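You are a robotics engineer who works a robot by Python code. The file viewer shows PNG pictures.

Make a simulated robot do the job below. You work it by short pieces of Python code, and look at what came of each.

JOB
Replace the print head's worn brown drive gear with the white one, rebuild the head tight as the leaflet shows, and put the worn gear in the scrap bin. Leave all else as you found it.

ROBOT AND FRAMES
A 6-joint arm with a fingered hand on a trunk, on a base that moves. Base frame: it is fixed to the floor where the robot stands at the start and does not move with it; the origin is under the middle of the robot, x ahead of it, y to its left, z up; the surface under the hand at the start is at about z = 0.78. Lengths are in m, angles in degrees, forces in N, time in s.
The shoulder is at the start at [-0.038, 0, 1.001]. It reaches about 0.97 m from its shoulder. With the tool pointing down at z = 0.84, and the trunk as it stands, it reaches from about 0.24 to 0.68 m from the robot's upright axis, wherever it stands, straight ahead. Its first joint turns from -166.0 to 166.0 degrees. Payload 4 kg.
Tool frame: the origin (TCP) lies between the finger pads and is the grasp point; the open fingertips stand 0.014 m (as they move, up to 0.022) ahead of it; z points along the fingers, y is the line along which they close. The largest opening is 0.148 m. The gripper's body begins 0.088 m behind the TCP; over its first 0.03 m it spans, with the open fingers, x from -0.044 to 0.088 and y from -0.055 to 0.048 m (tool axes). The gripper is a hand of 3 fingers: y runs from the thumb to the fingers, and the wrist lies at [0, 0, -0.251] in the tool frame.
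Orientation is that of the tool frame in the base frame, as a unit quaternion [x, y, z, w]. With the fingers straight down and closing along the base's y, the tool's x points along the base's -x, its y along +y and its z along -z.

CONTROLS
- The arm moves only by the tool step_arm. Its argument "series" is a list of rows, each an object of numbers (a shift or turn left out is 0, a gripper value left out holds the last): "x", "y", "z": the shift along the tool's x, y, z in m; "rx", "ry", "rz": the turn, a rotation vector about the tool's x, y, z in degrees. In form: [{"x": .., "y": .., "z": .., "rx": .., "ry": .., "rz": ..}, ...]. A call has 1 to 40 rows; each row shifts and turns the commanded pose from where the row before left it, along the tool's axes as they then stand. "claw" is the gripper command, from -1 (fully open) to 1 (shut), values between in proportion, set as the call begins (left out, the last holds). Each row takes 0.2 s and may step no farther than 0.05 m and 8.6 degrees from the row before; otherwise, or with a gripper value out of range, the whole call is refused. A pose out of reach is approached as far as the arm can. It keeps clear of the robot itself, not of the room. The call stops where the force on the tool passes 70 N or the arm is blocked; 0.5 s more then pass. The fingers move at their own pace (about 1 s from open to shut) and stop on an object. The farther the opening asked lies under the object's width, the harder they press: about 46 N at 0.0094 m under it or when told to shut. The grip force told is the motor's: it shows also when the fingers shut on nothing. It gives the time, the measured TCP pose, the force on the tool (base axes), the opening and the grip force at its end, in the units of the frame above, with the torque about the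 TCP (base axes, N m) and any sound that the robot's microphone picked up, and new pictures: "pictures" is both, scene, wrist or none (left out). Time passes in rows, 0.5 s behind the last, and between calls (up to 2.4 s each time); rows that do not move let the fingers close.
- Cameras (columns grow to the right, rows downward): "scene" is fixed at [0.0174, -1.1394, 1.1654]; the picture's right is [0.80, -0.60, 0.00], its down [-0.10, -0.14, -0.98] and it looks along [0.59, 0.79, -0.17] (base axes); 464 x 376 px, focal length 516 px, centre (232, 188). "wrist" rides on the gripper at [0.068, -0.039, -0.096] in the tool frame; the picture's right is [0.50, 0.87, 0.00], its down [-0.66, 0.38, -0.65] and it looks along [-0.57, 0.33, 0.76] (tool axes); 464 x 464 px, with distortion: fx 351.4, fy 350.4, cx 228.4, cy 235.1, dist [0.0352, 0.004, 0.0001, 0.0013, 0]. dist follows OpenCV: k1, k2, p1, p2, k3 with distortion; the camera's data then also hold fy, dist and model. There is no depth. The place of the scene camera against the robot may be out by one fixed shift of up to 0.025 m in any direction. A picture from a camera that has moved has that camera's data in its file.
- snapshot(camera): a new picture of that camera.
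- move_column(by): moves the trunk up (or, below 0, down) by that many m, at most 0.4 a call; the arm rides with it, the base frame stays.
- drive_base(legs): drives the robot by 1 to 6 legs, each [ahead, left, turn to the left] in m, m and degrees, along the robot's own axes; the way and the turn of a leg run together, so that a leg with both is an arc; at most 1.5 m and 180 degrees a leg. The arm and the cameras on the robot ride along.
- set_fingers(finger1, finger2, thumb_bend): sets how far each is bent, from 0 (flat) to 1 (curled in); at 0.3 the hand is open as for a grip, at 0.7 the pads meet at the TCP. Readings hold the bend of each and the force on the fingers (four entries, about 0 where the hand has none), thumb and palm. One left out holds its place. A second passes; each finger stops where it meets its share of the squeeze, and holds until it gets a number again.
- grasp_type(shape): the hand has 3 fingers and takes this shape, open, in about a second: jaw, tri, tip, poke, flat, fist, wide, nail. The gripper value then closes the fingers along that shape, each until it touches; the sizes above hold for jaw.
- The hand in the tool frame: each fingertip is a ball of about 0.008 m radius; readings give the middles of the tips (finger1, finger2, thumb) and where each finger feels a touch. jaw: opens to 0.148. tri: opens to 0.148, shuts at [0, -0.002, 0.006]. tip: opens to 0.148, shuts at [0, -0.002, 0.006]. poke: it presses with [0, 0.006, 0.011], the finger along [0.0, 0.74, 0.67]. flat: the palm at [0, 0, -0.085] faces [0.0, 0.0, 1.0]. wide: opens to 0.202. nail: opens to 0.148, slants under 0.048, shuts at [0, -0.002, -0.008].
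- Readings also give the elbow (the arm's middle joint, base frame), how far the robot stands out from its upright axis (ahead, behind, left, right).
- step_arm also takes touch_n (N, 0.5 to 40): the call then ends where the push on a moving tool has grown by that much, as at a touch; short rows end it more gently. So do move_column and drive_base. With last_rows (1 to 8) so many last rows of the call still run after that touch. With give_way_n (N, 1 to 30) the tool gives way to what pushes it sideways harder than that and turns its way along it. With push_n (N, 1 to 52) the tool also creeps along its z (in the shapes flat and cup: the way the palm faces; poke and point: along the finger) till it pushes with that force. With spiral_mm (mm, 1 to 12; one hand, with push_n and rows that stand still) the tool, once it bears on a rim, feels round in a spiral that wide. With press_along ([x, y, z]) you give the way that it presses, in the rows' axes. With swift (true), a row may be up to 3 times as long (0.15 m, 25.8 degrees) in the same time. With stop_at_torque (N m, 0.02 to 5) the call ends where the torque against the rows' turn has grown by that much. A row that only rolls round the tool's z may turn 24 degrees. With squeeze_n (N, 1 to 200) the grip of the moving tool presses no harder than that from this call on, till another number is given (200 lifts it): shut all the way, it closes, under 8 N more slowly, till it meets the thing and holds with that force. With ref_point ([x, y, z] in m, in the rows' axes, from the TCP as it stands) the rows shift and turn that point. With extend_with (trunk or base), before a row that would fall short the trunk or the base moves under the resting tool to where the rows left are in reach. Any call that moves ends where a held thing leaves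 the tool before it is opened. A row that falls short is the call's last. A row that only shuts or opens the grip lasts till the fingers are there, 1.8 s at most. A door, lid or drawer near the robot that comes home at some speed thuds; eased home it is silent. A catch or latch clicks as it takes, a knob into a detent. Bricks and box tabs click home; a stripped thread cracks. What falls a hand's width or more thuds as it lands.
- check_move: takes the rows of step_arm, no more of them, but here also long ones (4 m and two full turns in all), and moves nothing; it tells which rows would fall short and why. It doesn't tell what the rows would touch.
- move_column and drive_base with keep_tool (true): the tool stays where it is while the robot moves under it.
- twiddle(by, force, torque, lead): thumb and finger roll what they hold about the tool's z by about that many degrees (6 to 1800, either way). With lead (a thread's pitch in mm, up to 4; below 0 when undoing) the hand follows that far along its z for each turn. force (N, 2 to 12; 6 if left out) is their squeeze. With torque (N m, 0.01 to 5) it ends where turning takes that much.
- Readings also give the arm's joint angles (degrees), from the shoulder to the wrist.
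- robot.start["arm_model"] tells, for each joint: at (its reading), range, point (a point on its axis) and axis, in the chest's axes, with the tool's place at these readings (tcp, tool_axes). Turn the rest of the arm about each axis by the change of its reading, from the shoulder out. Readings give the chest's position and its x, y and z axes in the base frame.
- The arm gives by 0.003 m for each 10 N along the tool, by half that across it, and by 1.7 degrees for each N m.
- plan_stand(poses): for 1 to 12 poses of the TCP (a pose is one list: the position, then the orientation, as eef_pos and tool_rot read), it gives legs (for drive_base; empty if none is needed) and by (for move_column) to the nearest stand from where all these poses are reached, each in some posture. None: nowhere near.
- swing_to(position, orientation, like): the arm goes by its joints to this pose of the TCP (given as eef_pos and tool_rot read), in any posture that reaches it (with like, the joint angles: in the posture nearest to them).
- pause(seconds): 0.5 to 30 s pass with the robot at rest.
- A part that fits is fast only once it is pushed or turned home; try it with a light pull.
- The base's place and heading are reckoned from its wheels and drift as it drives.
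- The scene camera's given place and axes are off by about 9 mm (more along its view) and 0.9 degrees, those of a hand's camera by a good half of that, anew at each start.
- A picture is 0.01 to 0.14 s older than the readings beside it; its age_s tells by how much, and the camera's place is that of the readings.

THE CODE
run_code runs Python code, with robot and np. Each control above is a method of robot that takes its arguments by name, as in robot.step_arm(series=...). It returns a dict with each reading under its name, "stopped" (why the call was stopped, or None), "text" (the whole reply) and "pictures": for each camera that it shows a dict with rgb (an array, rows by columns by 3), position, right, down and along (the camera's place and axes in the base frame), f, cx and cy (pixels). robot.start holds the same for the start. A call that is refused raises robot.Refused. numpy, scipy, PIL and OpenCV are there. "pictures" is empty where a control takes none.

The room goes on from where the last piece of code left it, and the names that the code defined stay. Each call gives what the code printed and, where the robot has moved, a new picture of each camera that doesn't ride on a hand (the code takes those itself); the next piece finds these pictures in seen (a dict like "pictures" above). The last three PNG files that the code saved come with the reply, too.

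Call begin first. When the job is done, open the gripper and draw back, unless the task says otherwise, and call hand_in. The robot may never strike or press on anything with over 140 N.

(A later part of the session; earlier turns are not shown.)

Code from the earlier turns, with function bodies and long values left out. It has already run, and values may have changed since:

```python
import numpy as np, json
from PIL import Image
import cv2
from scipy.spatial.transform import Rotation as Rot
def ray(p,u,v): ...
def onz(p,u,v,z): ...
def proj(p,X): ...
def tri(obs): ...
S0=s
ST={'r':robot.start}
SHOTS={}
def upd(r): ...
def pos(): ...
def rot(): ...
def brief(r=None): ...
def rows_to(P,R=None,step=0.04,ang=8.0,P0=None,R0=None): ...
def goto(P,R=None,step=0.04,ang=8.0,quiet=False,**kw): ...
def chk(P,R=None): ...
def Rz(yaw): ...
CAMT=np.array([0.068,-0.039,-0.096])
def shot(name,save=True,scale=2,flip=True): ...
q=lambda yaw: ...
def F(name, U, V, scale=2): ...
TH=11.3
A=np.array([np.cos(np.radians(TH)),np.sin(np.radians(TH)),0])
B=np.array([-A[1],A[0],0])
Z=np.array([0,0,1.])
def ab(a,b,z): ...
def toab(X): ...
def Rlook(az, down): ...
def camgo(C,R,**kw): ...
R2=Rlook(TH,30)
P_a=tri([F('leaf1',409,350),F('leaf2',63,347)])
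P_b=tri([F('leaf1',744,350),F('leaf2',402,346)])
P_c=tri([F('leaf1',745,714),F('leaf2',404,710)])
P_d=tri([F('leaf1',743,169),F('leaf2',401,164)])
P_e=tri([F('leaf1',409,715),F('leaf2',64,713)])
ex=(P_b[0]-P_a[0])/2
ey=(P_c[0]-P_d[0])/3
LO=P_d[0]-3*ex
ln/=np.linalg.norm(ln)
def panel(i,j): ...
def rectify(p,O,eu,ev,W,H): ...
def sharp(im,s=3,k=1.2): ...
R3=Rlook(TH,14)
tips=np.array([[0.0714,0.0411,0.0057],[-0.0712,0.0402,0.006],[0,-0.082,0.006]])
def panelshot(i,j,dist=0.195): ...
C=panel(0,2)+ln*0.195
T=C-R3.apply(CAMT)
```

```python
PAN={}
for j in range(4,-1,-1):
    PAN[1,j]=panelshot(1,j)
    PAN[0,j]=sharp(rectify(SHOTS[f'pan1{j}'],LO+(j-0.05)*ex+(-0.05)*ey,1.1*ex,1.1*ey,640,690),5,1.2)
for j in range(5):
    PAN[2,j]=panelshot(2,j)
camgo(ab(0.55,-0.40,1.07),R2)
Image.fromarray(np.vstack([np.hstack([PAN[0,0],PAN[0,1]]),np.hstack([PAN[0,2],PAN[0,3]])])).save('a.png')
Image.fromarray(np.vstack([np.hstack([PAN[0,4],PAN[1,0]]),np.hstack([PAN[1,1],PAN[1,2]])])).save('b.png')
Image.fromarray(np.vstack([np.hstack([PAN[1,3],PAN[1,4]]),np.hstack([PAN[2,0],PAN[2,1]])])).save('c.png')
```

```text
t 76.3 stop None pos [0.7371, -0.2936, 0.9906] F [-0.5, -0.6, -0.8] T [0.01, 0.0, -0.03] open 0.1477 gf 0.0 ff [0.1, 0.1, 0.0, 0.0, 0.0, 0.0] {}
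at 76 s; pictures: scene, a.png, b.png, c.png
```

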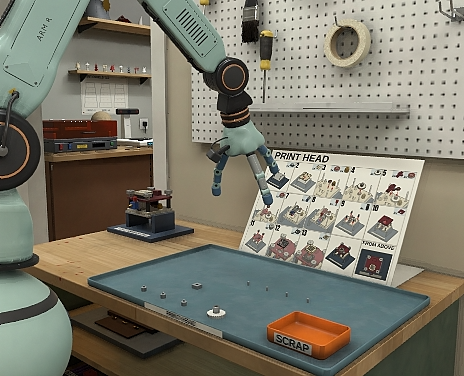

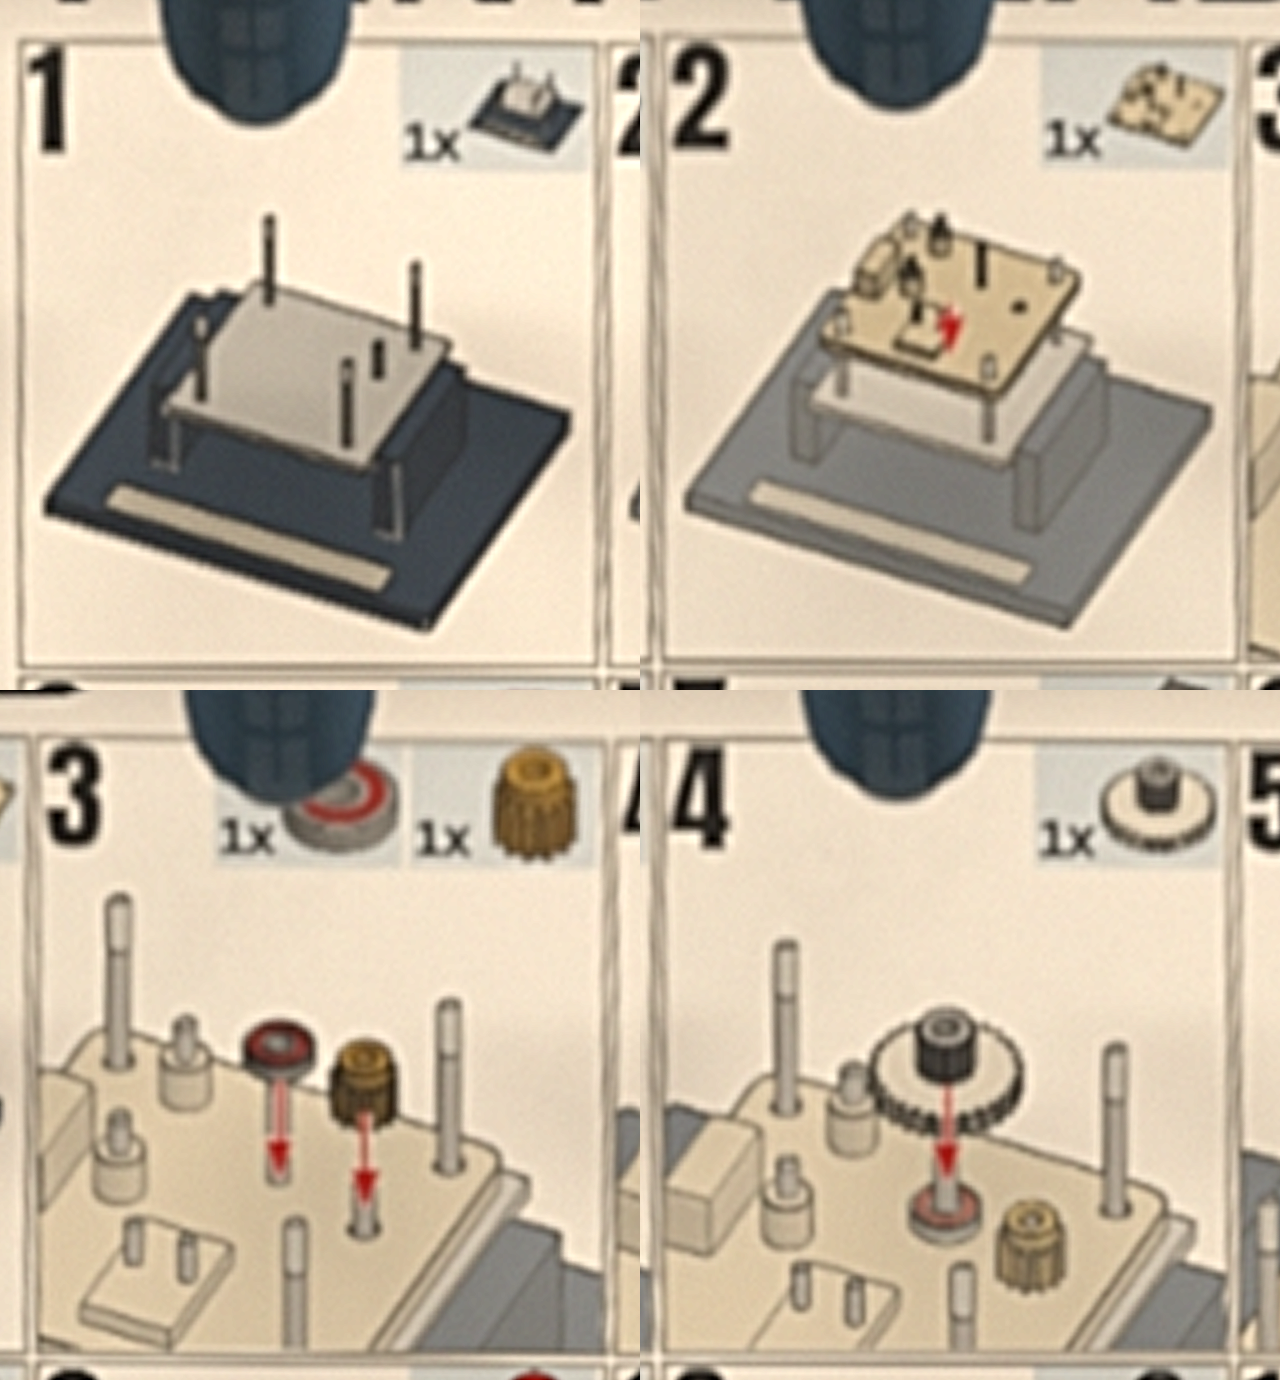

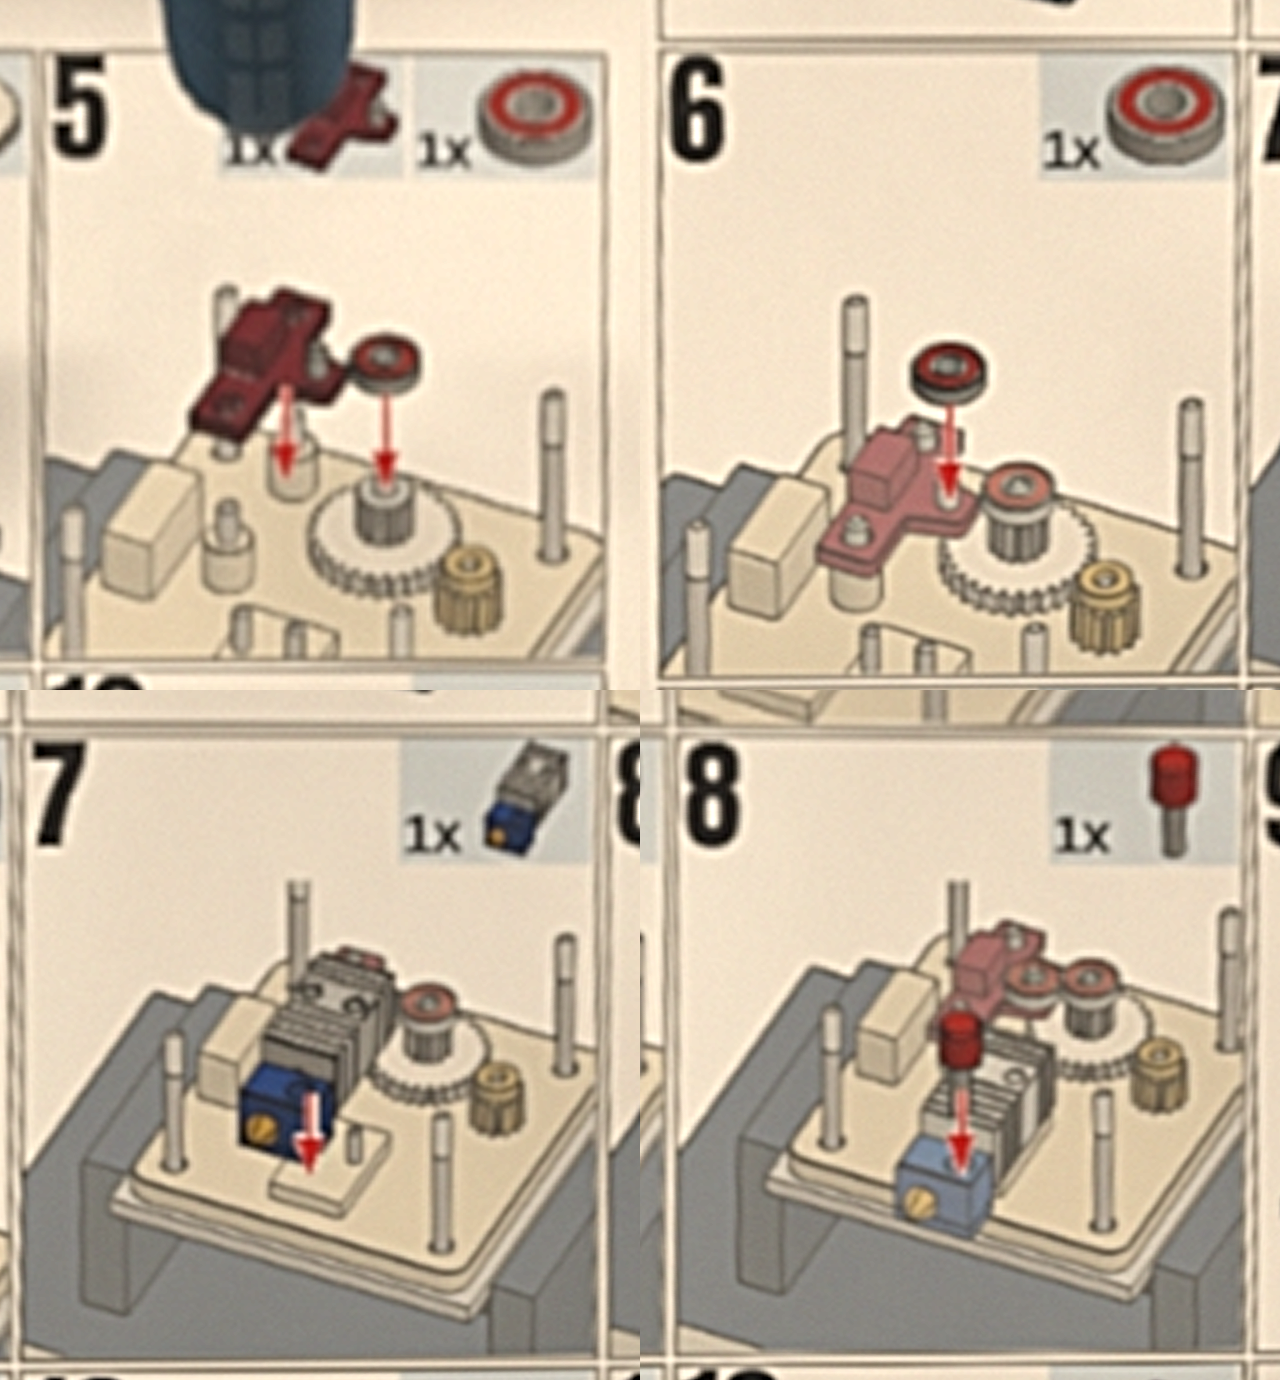

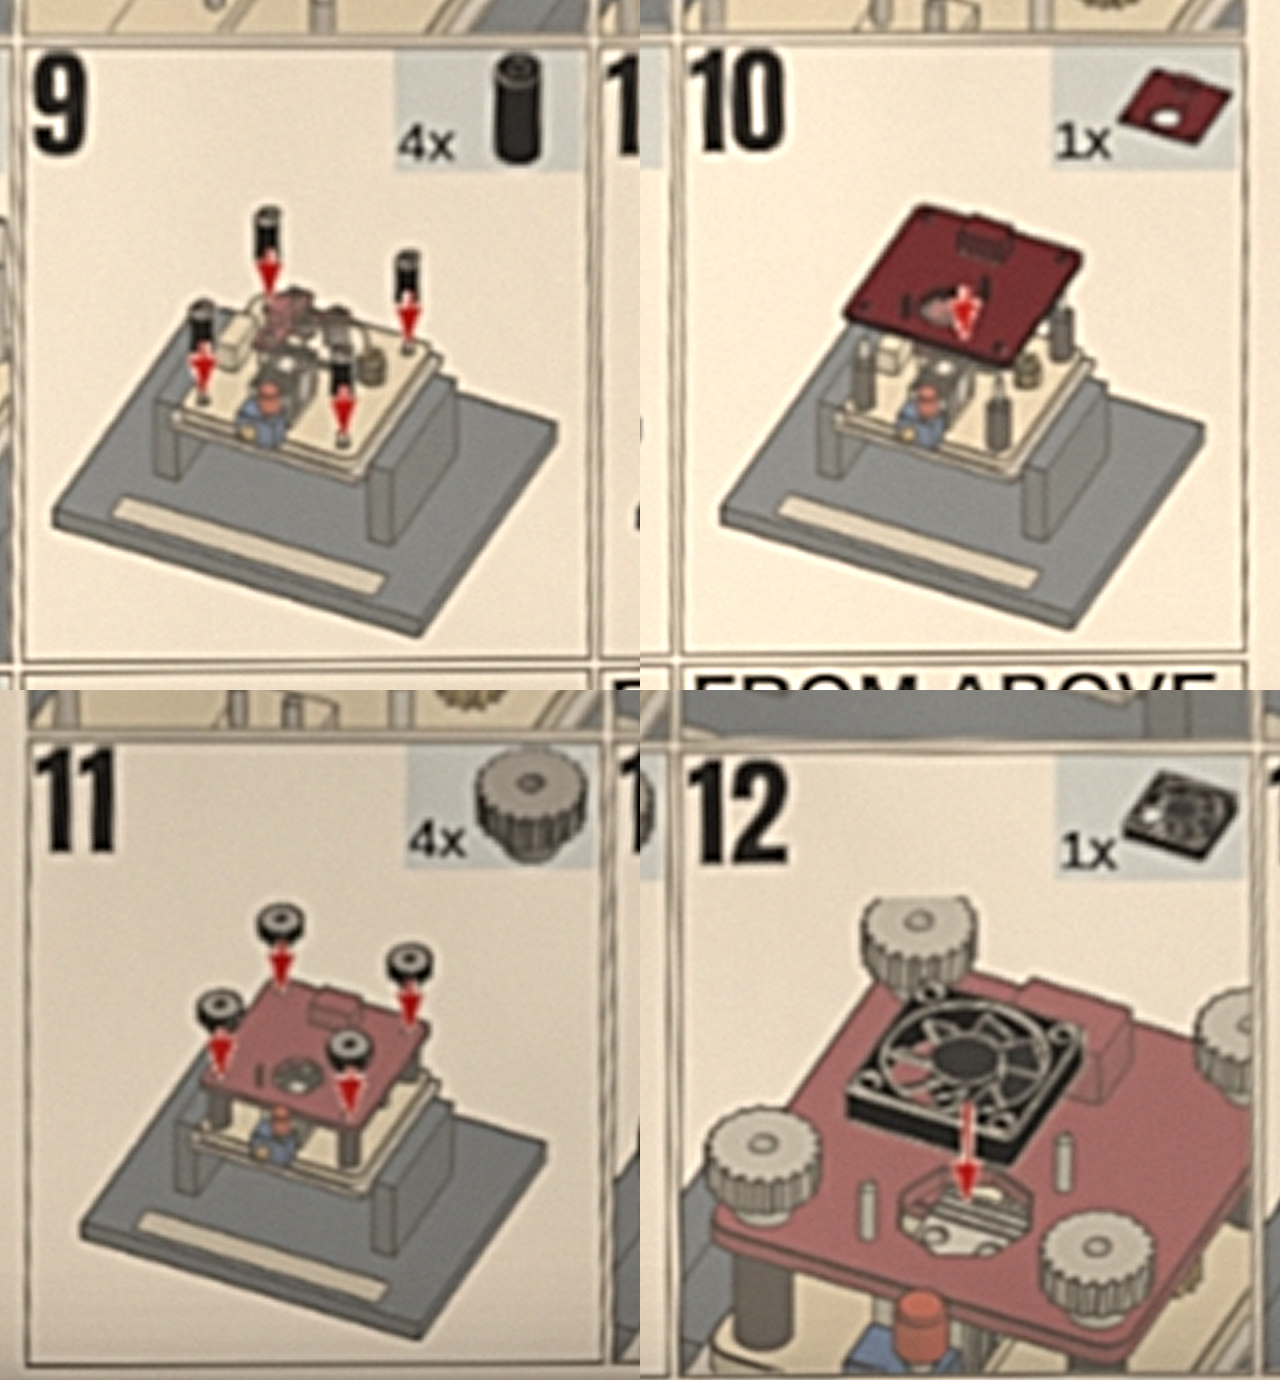

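```python
Image.fromarray(np.vstack([np.hstack([PAN[2,2],PAN[2,3]]),np.hstack([PAN[2,4],PAN[2,4]*0])])).save('d.png')
```

```text
at 76 s; pictures: d.png
```

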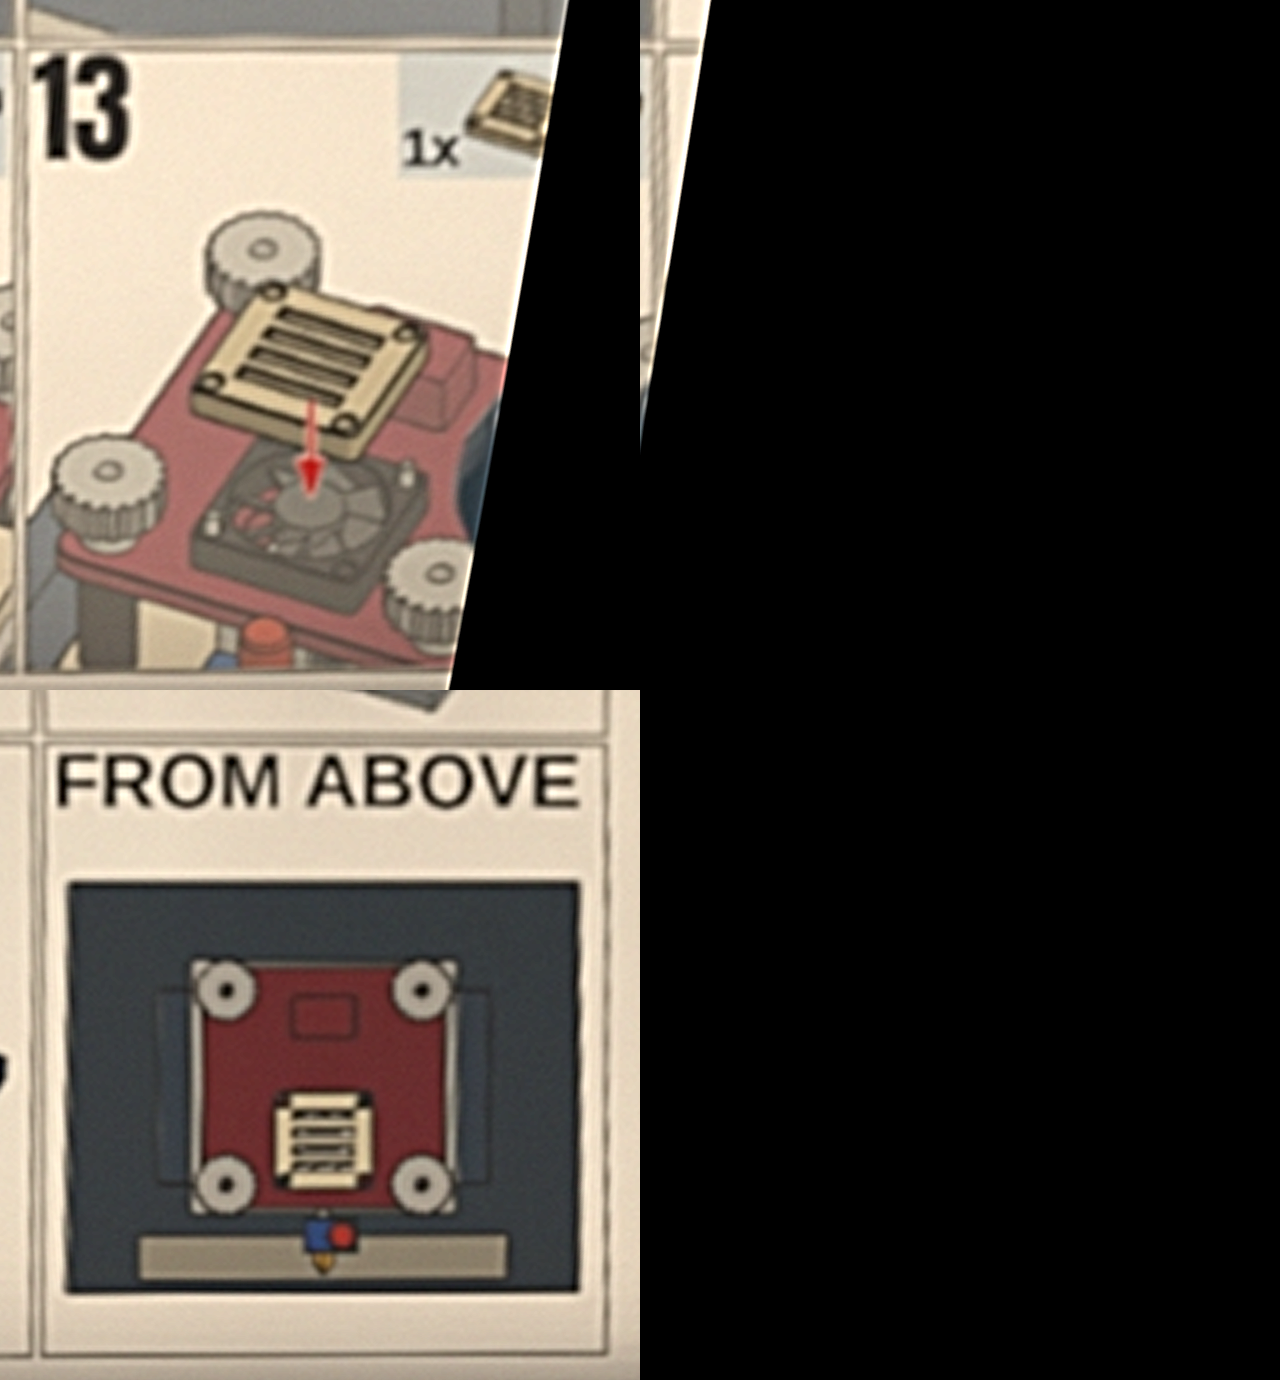

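```python
print(ST['r']['text'])
for j in range(5):
    for i in (1,2):
        C=panel(i,j)+ln*0.195;T=C-R3.apply(CAMT); print(i,j,SHOTS[f'pan{i}{j}']['tcp']-T, np.degrees((R3.inv()*Rot.from_quat(SHOTS[f'pan{i}{j}']['quat'])).as_rotvec()))
print([k for k in ST['r']])
```

```text
time: 76.3
eef_pos: [0.7371, -0.2936, 0.9906]
tool_rot: [0.157, 0.969, 0.077, 0.173]
ft_force: [-0.5, -0.6, -0.8]
wrist_torque: [0.01, 0.0, -0.03]
opening: 0.1477
grasp_force: 0.0
shape: jaw
bend: [0.3, 0.3, 0.3]
finger forces: [0.1, 0.1, 0.0, 0.0, 0.0, 0.0]
fingertips: [[0.0714, 0.0411, 0.0057], [-0.0712, 0.0402, 0.006], [-0.0004, -0.0819, 0.0059]]
joint angles: [11.4, 11.8, 0.0, 113.0, -164.0, -25.9, 96.0]
elbow: [0.3706, -0.3121, 1.4325]
out of reach, approached as far as the arm can: row 8 (row 8: joint 4 at its end (1 is at the shoulder); short by 0.037 m and 3.0 degrees)
joints allow a turn about the tool's z of: [70.0, -260.0]
trunk travel left (down, up): [-0.249, 0.068]
robot x, y, heading: [0.234, -0.3226, 11.7]
stands out: [0.588, 0.293, 0.354, 0.26]
chest position: [0.1752, -0.3294, 1.1012]
chest axes: [[0.9677, 0.1982, -0.1555], [-0.2006, 0.9797, 0.0001], [0.1524, 0.0311, 0.9878]]
1 0 [-0.0005  0.0007 -0.0001] [-0.1172  0.3675 -0.0208]
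2 0 [ 0.0011 -0.0001  0.0002] [0.4834 0.0264 0.1159]
1 1 [-0.0014 -0.0009 -0.0002] [-0.1127 -0.0693 -0.2098]
2 1 [-0.0055  0.0326  0.0008] [ 1.6055 -0.1308 -0.1182]
1 2 [ 0.0001 -0.0006  0.0002] [-0.2261 -0.3753  0.4048]
2 2 [-0.0167  0.0948  0.0004] [ 2.3864 -0.0585  0.035 ]
1 3 [0.0006 0.0016 0.0021] [ 0.2202 -0.1861  0.1741]
2 3 [-0.0291  0.162   0.0003] [ 2.9938 -0.228  -0.2973]
1 4 [-0.0003 -0.0008 -0.0017] [ 0.229   0.3655 -0.4917]
2 4 [-0.0025  0.0006  0.0012] [ 0.2526 -0.1983  0.2819]
['stopped', 'text', 'time', 'eef_pos', 'tool_rot', 'ft_force', 'wrist_torque', 'opening', 'grasp_force', 'shape', 'bend', 'finger forces', 'fingertips', 'joint angles', 'elbow', 'out of reach, approached as far as the arm can', "joints allow a turn about the tool's z of", 'trunk travel left (down, up)', 'robot x, y, heading', 'stands out', 'chest position', 'chest axes', 'pictures']
at 76 s; pictures: none, as the robot has not moved
```

```python
def short(r): return [ (k,v) for k,v in r.items() if 'out of reach' in k]
def goto(P,R=None,step=0.04,ang=8.0,quiet=False,**kw):
    rows=rows_to(P,R,step,ang)
    for i in range(0,len(rows),40):
        r=upd(robot.step_arm(series=rows[i:i+40],**kw))
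        if r['stopped'] or short(r): break
    if short(r): print('SHORT',short(r))
    if not quiet or r['stopped']: brief(r)
    return r
print(toab(pos()))
chk(ab(0.62,-0.40,1.08))
r=goto(ab(0.62,-0.40,1.08)); print(r['joint angles'])
```

```text
[ 0.6653 -0.4323  0.9906]
would fall short: row 2 (row 2: joint 4 at its end (1 is at the shoulder); short by 0.045 m and 2.0 degrees; another posture of the arm reaches the last pose; with extend_with the robot looks for a place from which the rows are in reach)
fingertips at the last pose, as now bent (base frame): [[0.638, -0.209, 1.059], [0.765, -0.256, 1.104], [0.667, -0.348, 1.057]]
SHORT [('out of reach, approached as far as the arm can', 'row 2 (row 2: joint 4 at its end (1 is at the shoulder); short by 0.013 m and 2.0 degrees)')]
t 77.1 stop None pos [0.7102, -0.2825, 1.0371] F [0.3, -0.2, -0.4] T [0.01, 0.01, 0.01] open 0.1477 gf 0.0 ff [0.0, 0.0, 0.1, 0.0, 0.0, 0.1] {}
[10.8, 3.9, 0.0, 115.4, -164.6, -31.2, 97.7]
at 77 s; pictures: scene
```

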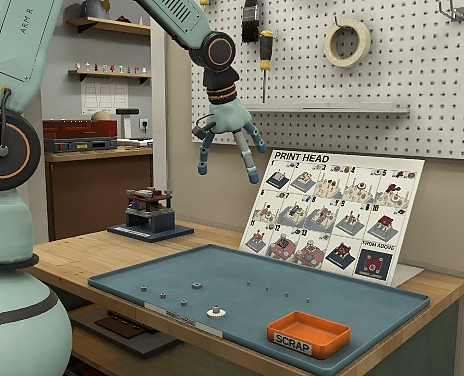

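```python
r=goto(ab(0.56,-0.46,1.10)); print(r['joint angles'])
r=upd(robot.swing_to(position=list(ab(0.54,-0.42,1.10)),orientation=list(Rz(-18).as_quat()),like=[10,0,0,105,0,66,-95])); print(r['text'])
```

```text
t 78.1 stop None pos [0.6395, -0.34, 1.0999] F [-0.5, -0.4, 0.3] T [0.0, 0.03, -0.01] open 0.1477 gf 0.0 ff [0.0, 0.0, 0.0, 0.0, 0.1, 0.0] {}
[22.0, -9.8, 0.0, 121.3, -159.3, -41.7, 85.3]
time: 82.3
eef_pos: [0.6113, -0.3066, 1.1]
tool_rot: [0.155, 0.988, -0.002, 0.001]
ft_force: [0.3, -0.1, -0.2]
wrist_torque: [0.0, 0.03, -0.03]
opening: 0.1477
grasp_force: 0.1
shape: jaw
bend: [0.3, 0.3, 0.3]
finger forces: [0.0, 0.0, 0.1, 0.1, 0.0, 0.0]
fingertips: [[0.0714, 0.0411, 0.0057], [-0.0712, 0.0402, 0.006], [-0.0004, -0.0819, 0.0059]]
joint angles: [10.1, -2.4, 0.0, 109.0, 1.6, 64.7, -71.2]
elbow: [0.2839, -0.3128, 1.4662]
trunk travel left (down, up): [-0.249, 0.068]
robot x, y, heading: [0.234, -0.3226, 11.7]
stands out: [0.463, 0.294, 0.354, 0.26]
chest position: [0.1749, -0.3305, 1.1012]
chest axes: [[0.9678, 0.1982, -0.1553], [-0.2007, 0.9797, 0.0], [0.1521, 0.0311, 0.9879]]
at 82 s; pictures: scene
```

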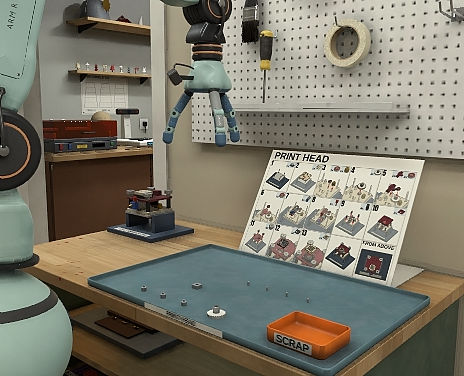

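```python
r=upd(robot.drive_base(legs=[[0.0,0.21,0],[0.025,0,0]],touch_n=10)); print(r['robot x, y, heading'],r['stopped'])
b=r['robot x, y, heading']; print(toab(np.array([b[0],b[1],0])))
for a_,b_,z_ in [(0.84,0.10,0.87),(0.84,0.10,1.02),(0.433,-0.325,0.79),(0.605,-0.62,0.79),(0.47,-0.70,0.85)]:
    print(a_,b_,z_,robot.check_move(series=rows_to(ab(a_,b_,z_),Rz(-18),step=0.1,ang=20))['text'].split('\n')[0])
```

```text
[0.1889, -0.1105, 11.6] stopped in leg 2: the robot was blocked (the scanner: something stands in the base's way); the commanded pose is now the measured one
[ 0.1636 -0.1454  0.    ]
0.84 0.1 0.87 would fall short: row 5 (row 5: the arm is stretched; short by 0.027 m and 0.0 degrees; no clear posture reaches the last pose from here; it does with the base 0.1 m ahead and 0.0 to the left; it does with the tool turned by [29.0, -9.0, 0.0] degrees about the base axes; with extend_with the robot looks for a place from which the rows are in reach)
0.84 0.1 1.02 would fall short: row 5 (row 5: the arm is stretched; short by 0.05 m and 0.0 degrees; no clear posture reaches the last pose from here; it does with the base 0.2 m ahead and 0.0 to the left; it does with the tool turned by [29.0, -9.0, 0.0] degrees about the base axes; with extend_with the robot looks for a place from which the rows are in reach)
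0.433 -0.325 0.79 every row is in reach
0.605 -0.62 0.79 every row is in reach
0.47 -0.7 0.85 every row is in reach
at 88 s; pictures: scene
```

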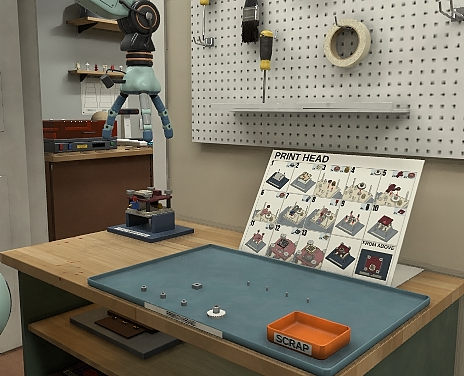

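```python
r=goto(ab(0.66,0.0,1.06),Rz(-18)); shot('j0')
r=goto(ab(0.66,0.12,1.02),Rz(-18)); shot('j1'); print(r['joint angles'])
```

```text
t 90.4 stop None pos [0.6437, 0.1288, 1.0613] F [-0.3, 0.7, -0.6] T [-0.04, 0.01, 0.0] open 0.1477 gf 0.0 ff [0.0, 0.0, 0.0, 0.0, 0.0, 0.1] {}
t 91.6 stop None pos [0.6247, 0.2482, 1.0195] F [-0.2, 0.5, -0.2] T [-0.01, 0.0, -0.01] open 0.1477 gf 0.0 ff [0.0, 0.0, 0.1, 0.0, 0.1, 0.0] {}
[-28.2, 29.4, 0.0, 75.6, -4.2, 67.1, -30.5]
at 92 s; pictures: scene, j0.png, j1.png
```

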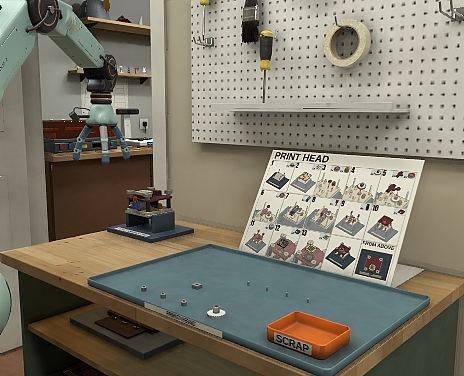

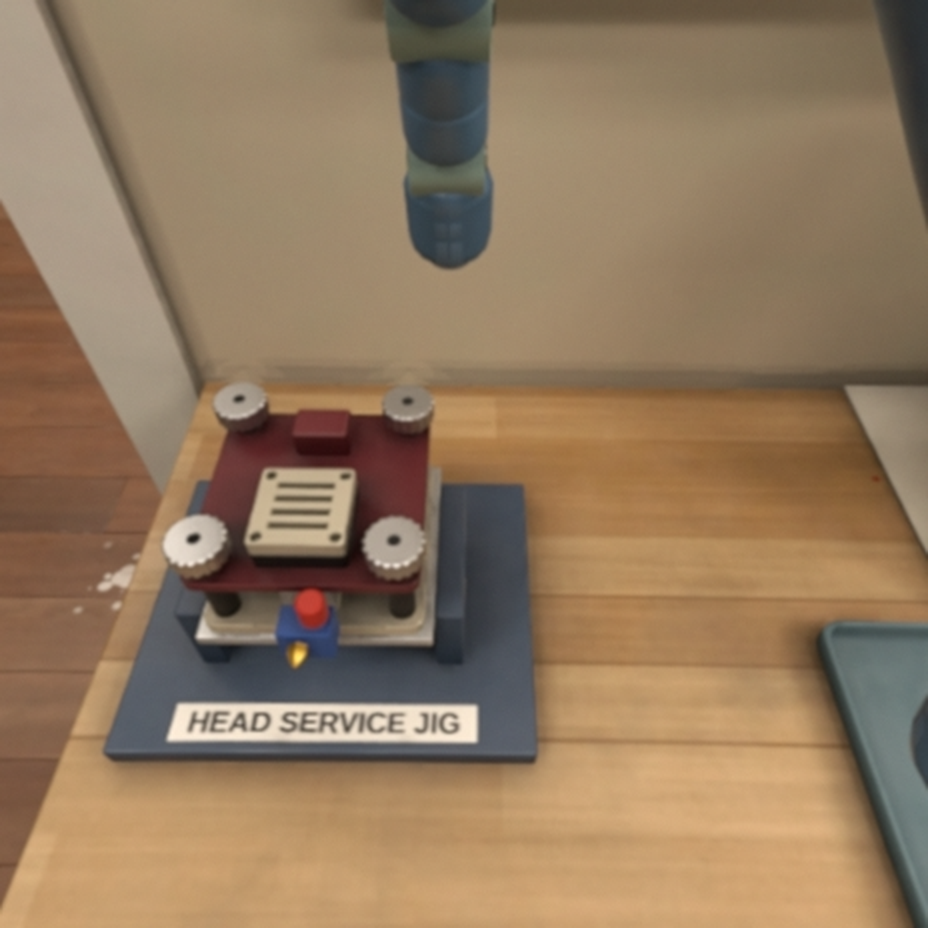

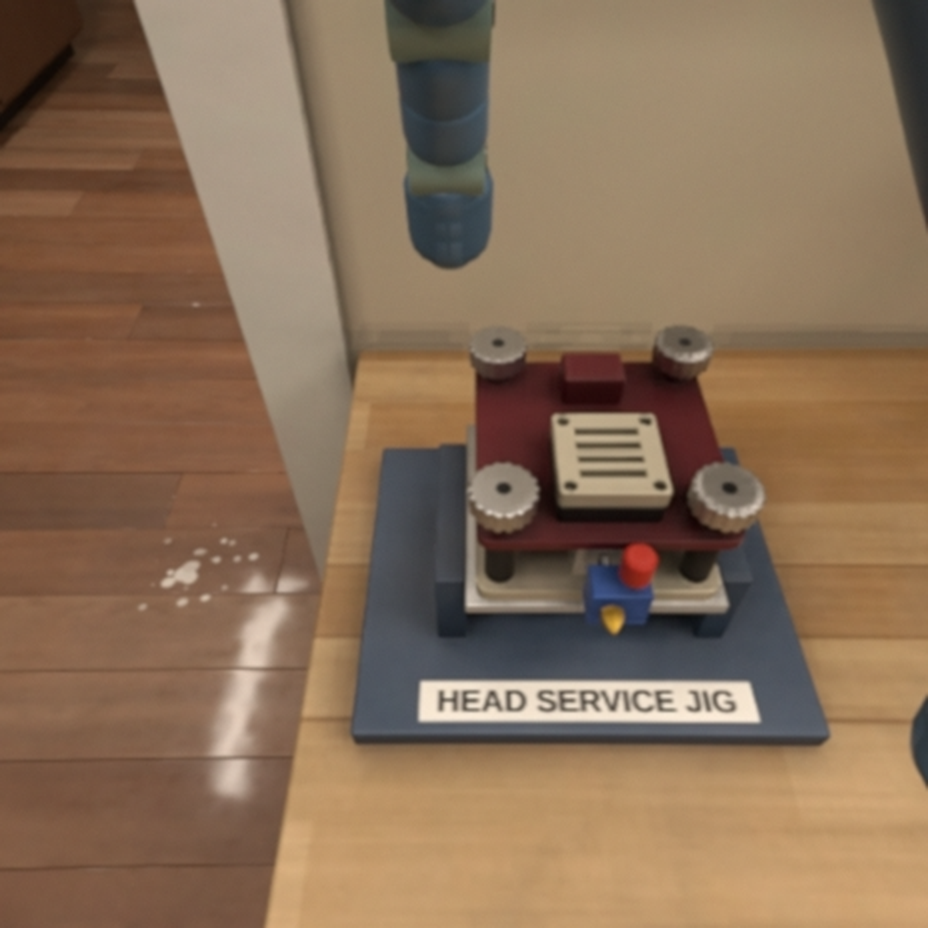

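```python
fe=dict(FL=((193,539),(504,488)),FR=((394,541),(730,488)),BL=((239,399),(498,343)),BR=((407,401),(685,343)),gFL=((255,537),(571,486)),gFR=((335,537),(657,486)),gBL=((271,476),(563,421)),gBR=((344,476),(646,421)),hTL=((297,411),(564,355)),hTR=((350,411),(620,354)),baseFL=((106,750),(353,734)),baseFR=((537,752),(829,733)))
for k,(u0,u1) in fe.items():
    X,e=tri([F('j0',*u0),F('j1',*u1)]); print(k,toab(X),e)
```

```text
FL [0.7381 0.1117 0.919 ] [array([0.1, 0.4]), array([-0.1, -0.4])]
FR [0.7391 0.0312 0.918 ] [array([0.1, 0.4]), array([-0.1, -0.5])]
BL [0.8191 0.1123 0.9178] [array([0.1, 0.1]), array([-0. , -0.2])]
BR [0.8192 0.0318 0.9179] [array([ 0. , -0.1]), array([0. , 0.1])]
gFL [0.74   0.0876 0.9179] [array([0.1, 0.3]), array([-0. , -0.3])]
gFR [0.7423 0.056  0.9151] [array([0.1, 0.2]), array([-0. , -0.2])]
gBL [0.7725 0.0878 0.9175] [array([0.1, 0.4]), array([-0.1, -0.5])]
gBR [0.7722 0.0558 0.9182] [array([0. , 0.1]), array([-0. , -0.1])]
hTL [0.8136 0.084  0.9158] [array([0. , 0.1]), array([-0. , -0.1])]
hTR [0.8162 0.0594 0.9139] [array([0.1, 0.3]), array([-0. , -0.3])]
baseFL [0.6942 0.176  0.7989] [array([ 0.1, -0.3]), array([0. , 0.4])]
baseFR [ 0.696  -0.0339  0.7987] [array([0.1, 0.2]), array([-0. , -0.2])]
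at 92 s; pictures: none, as the robot has not moved
```

```python
r=goto(ab(0.58,-0.10,1.05),Rz(-18))
r=upd(robot.move_column(by=0.05)); print(r['chest position'],r['trunk travel left (down, up)'],r['stands out'])
r=upd(robot.drive_base(legs=[[0.0,0.125,0]],touch_n=10)); print(r['robot x, y, heading'],r['stopped'])
b=r['robot x, y, heading']; print(toab(np.array([b[0],b[1],0])), toab(np.array(r['chest position'])))
for a_,b_,z_ in [(0.825,0.115,0.90),(0.825,0.115,1.0),(0.835,0.115,0.95),(0.433,-0.325,0.79),(0.436,-0.53,0.79),(0.605,-0.52,0.79),(0.605,-0.57,0.79),(0.47,-0.66,0.85)]:
    print(a_,b_,z_,robot.check_move(series=rows_to(ab(a_,b_,z_),Rz(-18),step=0.1,ang=20))['text'].split('\n')[0][:100])
```

```text
t 93.2 stop None pos [0.5902, 0.014, 1.0493] F [-0.6, 0.6, 0.0] T [-0.01, 0.02, -0.03] open 0.1477 gf 0.0 ff [0.1, 0.0, 0.1, 0.0, 0.0, 0.0] {}
[0.1455, -0.1224, 1.153] [-0.298, 0.019] [0.504, 0.26, 0.354, 0.26]
[0.168, 0.0127, 11.8] None
[ 0.1672 -0.0205  0.    ] [ 0.12   -0.0249  1.1534]
0.825 0.115 0.9 every row is in reach
0.825 0.115 1.0 every row is in reach
0.835 0.115 0.95 every row is in reach
0.433 -0.325 0.79 every row is in reach
0.436 -0.53 0.79 every row is in reach
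0.605 -0.52 0.79 every row is in reach
0.605 -0.57 0.79 every row is in reach
0.47 -0.66 0.85 every row is in reach
at 97 s; pictures: scene
```

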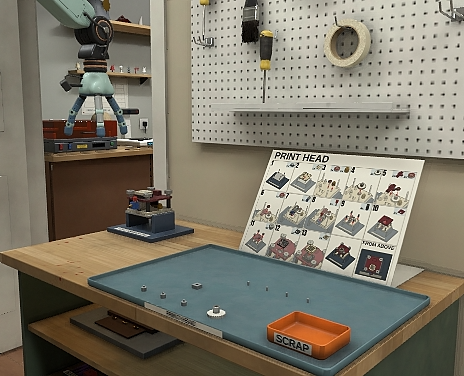

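```python
r=goto(ab(0.74,0.05,0.99),Rz(-18))
log=[]
for k in range(8):
    d=[0.01*np.cos(k),0.01*np.sin(k),0.005*(-1)**k]
    r=upd(robot.step_arm(series=[dict(x=d[0],y=d[1],z=d[2]),dict(x=-d[0],y=-d[1],z=-d[2]),dict(x=0),dict(x=0)]))
    p=shot(f'rep{k}',save=False)
    g=cv2.cvtColor(p['rgb'],cv2.COLOR_RGB2GRAY).astype(np.float32)[:250]
    if k==0:g0=g
    sh=cv2.phaseCorrelate(cv2.GaussianBlur(g0,(0,0),1),cv2.GaussianBlur(g,(0,0),1),cv2.createHanningWindow(g.shape[::-1],cv2.CV_32F))[0]
    print(r['eef_pos'],r['tool_rot'],p['position'],p['along'],np.round(sh,2),r['joint angles'])
shot('rep')
```

```text
t 98.8 stop None pos [0.7154, 0.1949, 0.9904] F [0.0, -0.2, 0.3] T [-0.03, -0.01, 0.02] open 0.1477 gf 0.1 ff [0.1, 0.0, 0.0, 0.0, 0.0, 0.1] {}
[0.7143, 0.1947, 0.9907] [0.155, 0.988, 0.002, 0.003] [0.6372 0.1794 1.086 ] [ 0.643   0.1416 -0.7526] [-0. -0.] [-7.1, 37.0, 0.0, 80.4, -0.8, 56.5, -53.1]
[0.7151, 0.1947, 0.9898] [0.155, 0.988, 0.002, 0.003] [0.6374 0.1766 1.0874] [ 0.6411  0.141  -0.7544] [ 0.61 -0.5 ] [-7.1, 37.1, 0.0, 80.3, -0.7, 56.5, -53.1]
[0.715, 0.1946, 0.9903] [0.155, 0.988, 0.002, 0.003] [0.6372 0.1765 1.0879] [ 0.6416  0.1411 -0.7539] [0.56 0.45] [-7.1, 36.9, 0.0, 80.4, -0.8, 56.5, -53.1]
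[0.7174, 0.1949, 0.9915] [0.155, 0.988, 0.002, 0.003] [0.6393 0.177  1.0868] [ 0.6408  0.1407 -0.7547] [ 1.37 -1.57] [-7.1, 37.0, 0.0, 80.2, -0.8, 56.6, -53.1]
[0.7163, 0.1934, 0.9911] [0.155, 0.988, 0.002, 0.003] [0.6379 0.1772 1.0864] [ 0.642   0.142  -0.7536] [ 0.7  -0.56] [-7.1, 37.1, 0.0, 80.2, -0.8, 56.5, -53.1]
[0.7147, 0.1947, 0.9892] [0.155, 0.988, 0.002, 0.003] [0.638  0.1788 1.0855] [ 0.6424  0.1399 -0.7535] [-1.25  0.26] [-7.2, 37.1, 0.0, 80.3, -0.8, 56.5, -53.0]
[0.7145, 0.1953, 0.9922] [0.155, 0.988, 0.002, 0.003] [0.6382 0.1777 1.087 ] [ 0.6413  0.1414 -0.7541] [-0.44 -1.02] [-7.1, 37.0, 0.0, 80.3, -0.8, 56.6, -53.0]
[0.7164, 0.1947, 0.9904] [0.155, 0.988, 0.002, 0.003] [0.6381 0.178  1.0851] [ 0.6427  0.1402 -0.7531] [ 1.56 -0.53] [-7.1, 37.1, 0.0, 80.3, -0.7, 56.5, -53.1]
at 106 s; pictures: scene, rep.png
```

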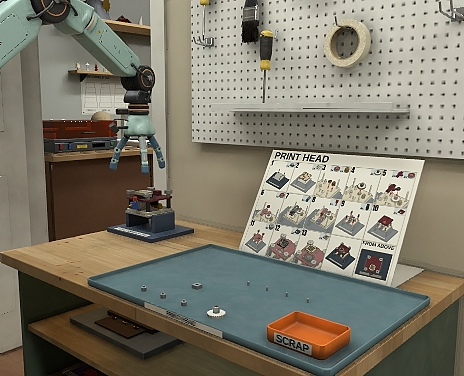

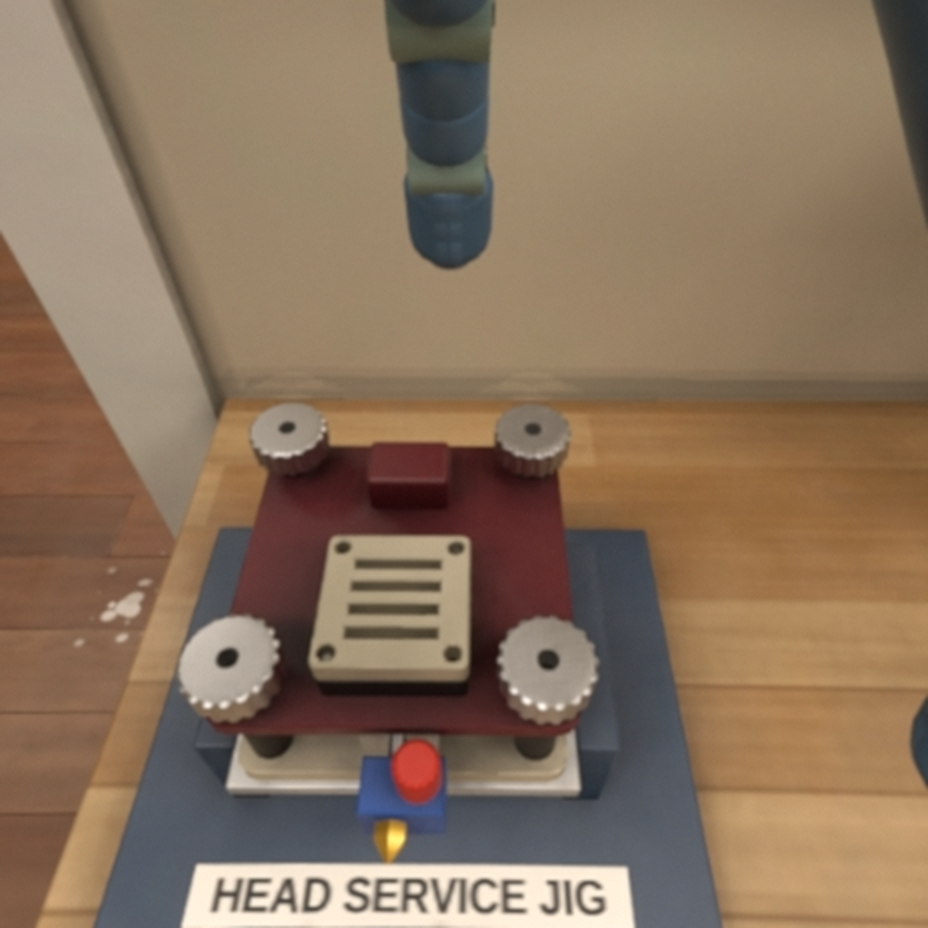

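```python
def dark(p,u,v,r=4,it=3):
    g=cv2.cvtColor(p['rgb'],cv2.COLOR_RGB2GRAY).astype(float)
    for _ in range(it):
        ui,vi=int(round(u)),int(round(v))
        sub=g[vi-r-1:vi+r+2,ui-r-1:ui+r+2]; yy,xx=np.mgrid[vi-r-1:vi+r+2,ui-r-1:ui+r+2]
        m=(xx-u)**2+(yy-v)**2<=(r+.5)**2
        lo=sub[m].min();hi=np.percentile(sub[m],75)
        w=np.clip((lo+0.7*(hi-lo))-sub,0,None)*m
        u=(w*xx).sum()/w.sum();v=(w*yy).sum()/w.sum()
    return np.array([u,v])
u0=F('rep',548,659)[1:]
for k in range(8): print('rep',dark(SHOTS[f'rep{k}'],*u0,r=8))
for k in range(10):
    r=upd(robot.pause(seconds=0.7)); p=shot('t',save=False)
    print(r['time'],r['eef_pos'],p['position'],dark(p,*u0,r=8),r['ft_force'])
```

```text
rep [187.9885 133.8925]
rep [188.613  133.3455]
rep [188.513  134.3231]
rep [189.2509 132.4641]
rep [188.5822 133.3869]
rep [186.3306 134.104 ]
rep [187.7319 132.8895]
rep [189.2482 133.447 ]
106.8 [0.7165, 0.1945, 0.9904] [0.6382 0.1779 1.0851] [188.8801 133.4516] [0.5, -0.4, 1.0]
107.5 [0.7165, 0.1946, 0.9904] [0.6382 0.1779 1.0851] [188.8375 133.4817] [0.2, -0.9, -0.4]
108.2 [0.7165, 0.1946, 0.9904] [0.6382 0.1779 1.0851] [188.8411 133.5093] [-1.3, 0.3, -0.7]
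108.9 [0.7165, 0.1946, 0.9904] [0.6382 0.1779 1.0851] [188.8282 133.487 ] [-0.4, -0.1, -0.2]
109.6 [0.7165, 0.1946, 0.9904] [0.6382 0.1779 1.0851] [188.8148 133.4944] [0.3, -0.2, -0.1]
110.3 [0.7165, 0.1946, 0.9904] [0.6382 0.1779 1.0851] [188.8187 133.4829] [1.3, -0.4, 0.7]
111.0 [0.7165, 0.1946, 0.9904] [0.6382 0.1779 1.0851] [188.8419 133.5071] [0.4, 0.2, 0.9]
111.7 [0.7165, 0.1946, 0.9904] [0.6382 0.1779 1.0851] [188.8331 133.4858] [-0.3, 0.6, 0.6]
112.4 [0.7165, 0.1946, 0.9904] [0.6382 0.1779 1.0851] [188.8244 133.5064] [-0.5, -0.9, -0.2]
113.1 [0.7165, 0.1946, 0.9904] [0.6382 0.1779 1.0851] [188.8249 133.4882] [0.0, -0.1, -0.4]
at 113 s; pictures: scene
```

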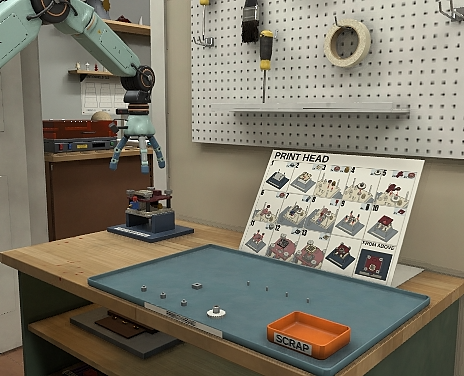

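```python
def ona(p,u,v,a):
    o,d=ray(p,u,v); return toab(o+d*(a-o@A)/(d@A))
print('table back',toab(onz(*F('j0',500,388),0.785)),toab(onz(*F('j1',600,351),0.785)))
print('peg hole', toab(tri([F('leaf1',743,169),F('leaf2',401,164)])[0]))
for a_ in (0.95,0.90):
  for n,uv in dict(boardBL=(577,428),hook=(612,135),hookL=(578,115),shelfL=(635,315),shelfR=(1230,335),brush=(750,125),leafTL=(820,448)).items():
    print(a_,n,ona(S0,uv[0]/3,uv[1]/3,a_))
r=goto(ab(0.62,0.05,1.10),Rlook(TH,10)); shot('wall0'); print(r['joint angles'])
r=goto(ab(0.62,-0.08,1.10),Rlook(TH,10)); shot('wall1')
r=goto(ab(0.66,0.0,1.05),Rz(-18))
```

```text
table back [ 0.9681 -0.0195  0.785 ] [0.968  0.0333 0.785 ]
peg hole [ 0.9139 -0.5293  1.0221]
0.95 boardBL [0.95   0.0989 1.0204]
0.95 hook [0.95   0.0413 1.3234]
0.95 hookL [0.95   0.0911 1.3468]
0.95 shelfL [0.95   0.0101 1.1419]
0.95 shelfR [ 0.95   -0.6226  1.133 ]
0.95 brush [ 0.95   -0.1434  1.3206]
0.95 leafTL [ 0.95   -0.2318  1.0208]
0.9 boardBL [0.9    0.0462 1.0266]
0.9 hook [ 0.9    -0.009   1.3166]
0.9 hookL [0.9    0.0387 1.3389]
0.9 shelfL [ 0.9    -0.0388  1.1429]
0.9 shelfR [ 0.9    -0.6442  1.1344]
0.9 brush [ 0.9    -0.1856  1.3139]
0.9 leafTL [ 0.9    -0.2703  1.027 ]
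t 114.8 stop None pos [0.598, 0.1716, 1.1009] F [-1.5, -0.6, -0.6] T [-0.01, -0.02, 0.0] open 0.1477 gf 0.1 ff [0.0, 0.0, 0.1, 0.0, 0.0, 0.0] {}
[-14.1, -2.9, 0.0, 133.8, -62.6, 11.4, 12.7]
t 117.1 stop None pos [0.6246, 0.0432, 1.0992] F [0.1, 0.3, -0.5] T [-0.01, 0.01, -0.01] open 0.1477 gf 0.0 ff [0.0, 0.0, 0.0, 0.0, 0.1, 0.0] {}
t 119.4 stop None pos [0.6475, 0.1301, 1.0506] F [0.8, 1.1, 0.0] T [0.01, -0.01, 0.0] open 0.1477 gf 0.1 ff [0.0, 0.1, 0.1, 0.1, 0.0, 0.0] {}
at 119 s; pictures: scene, wall0.png, wall1.png
```

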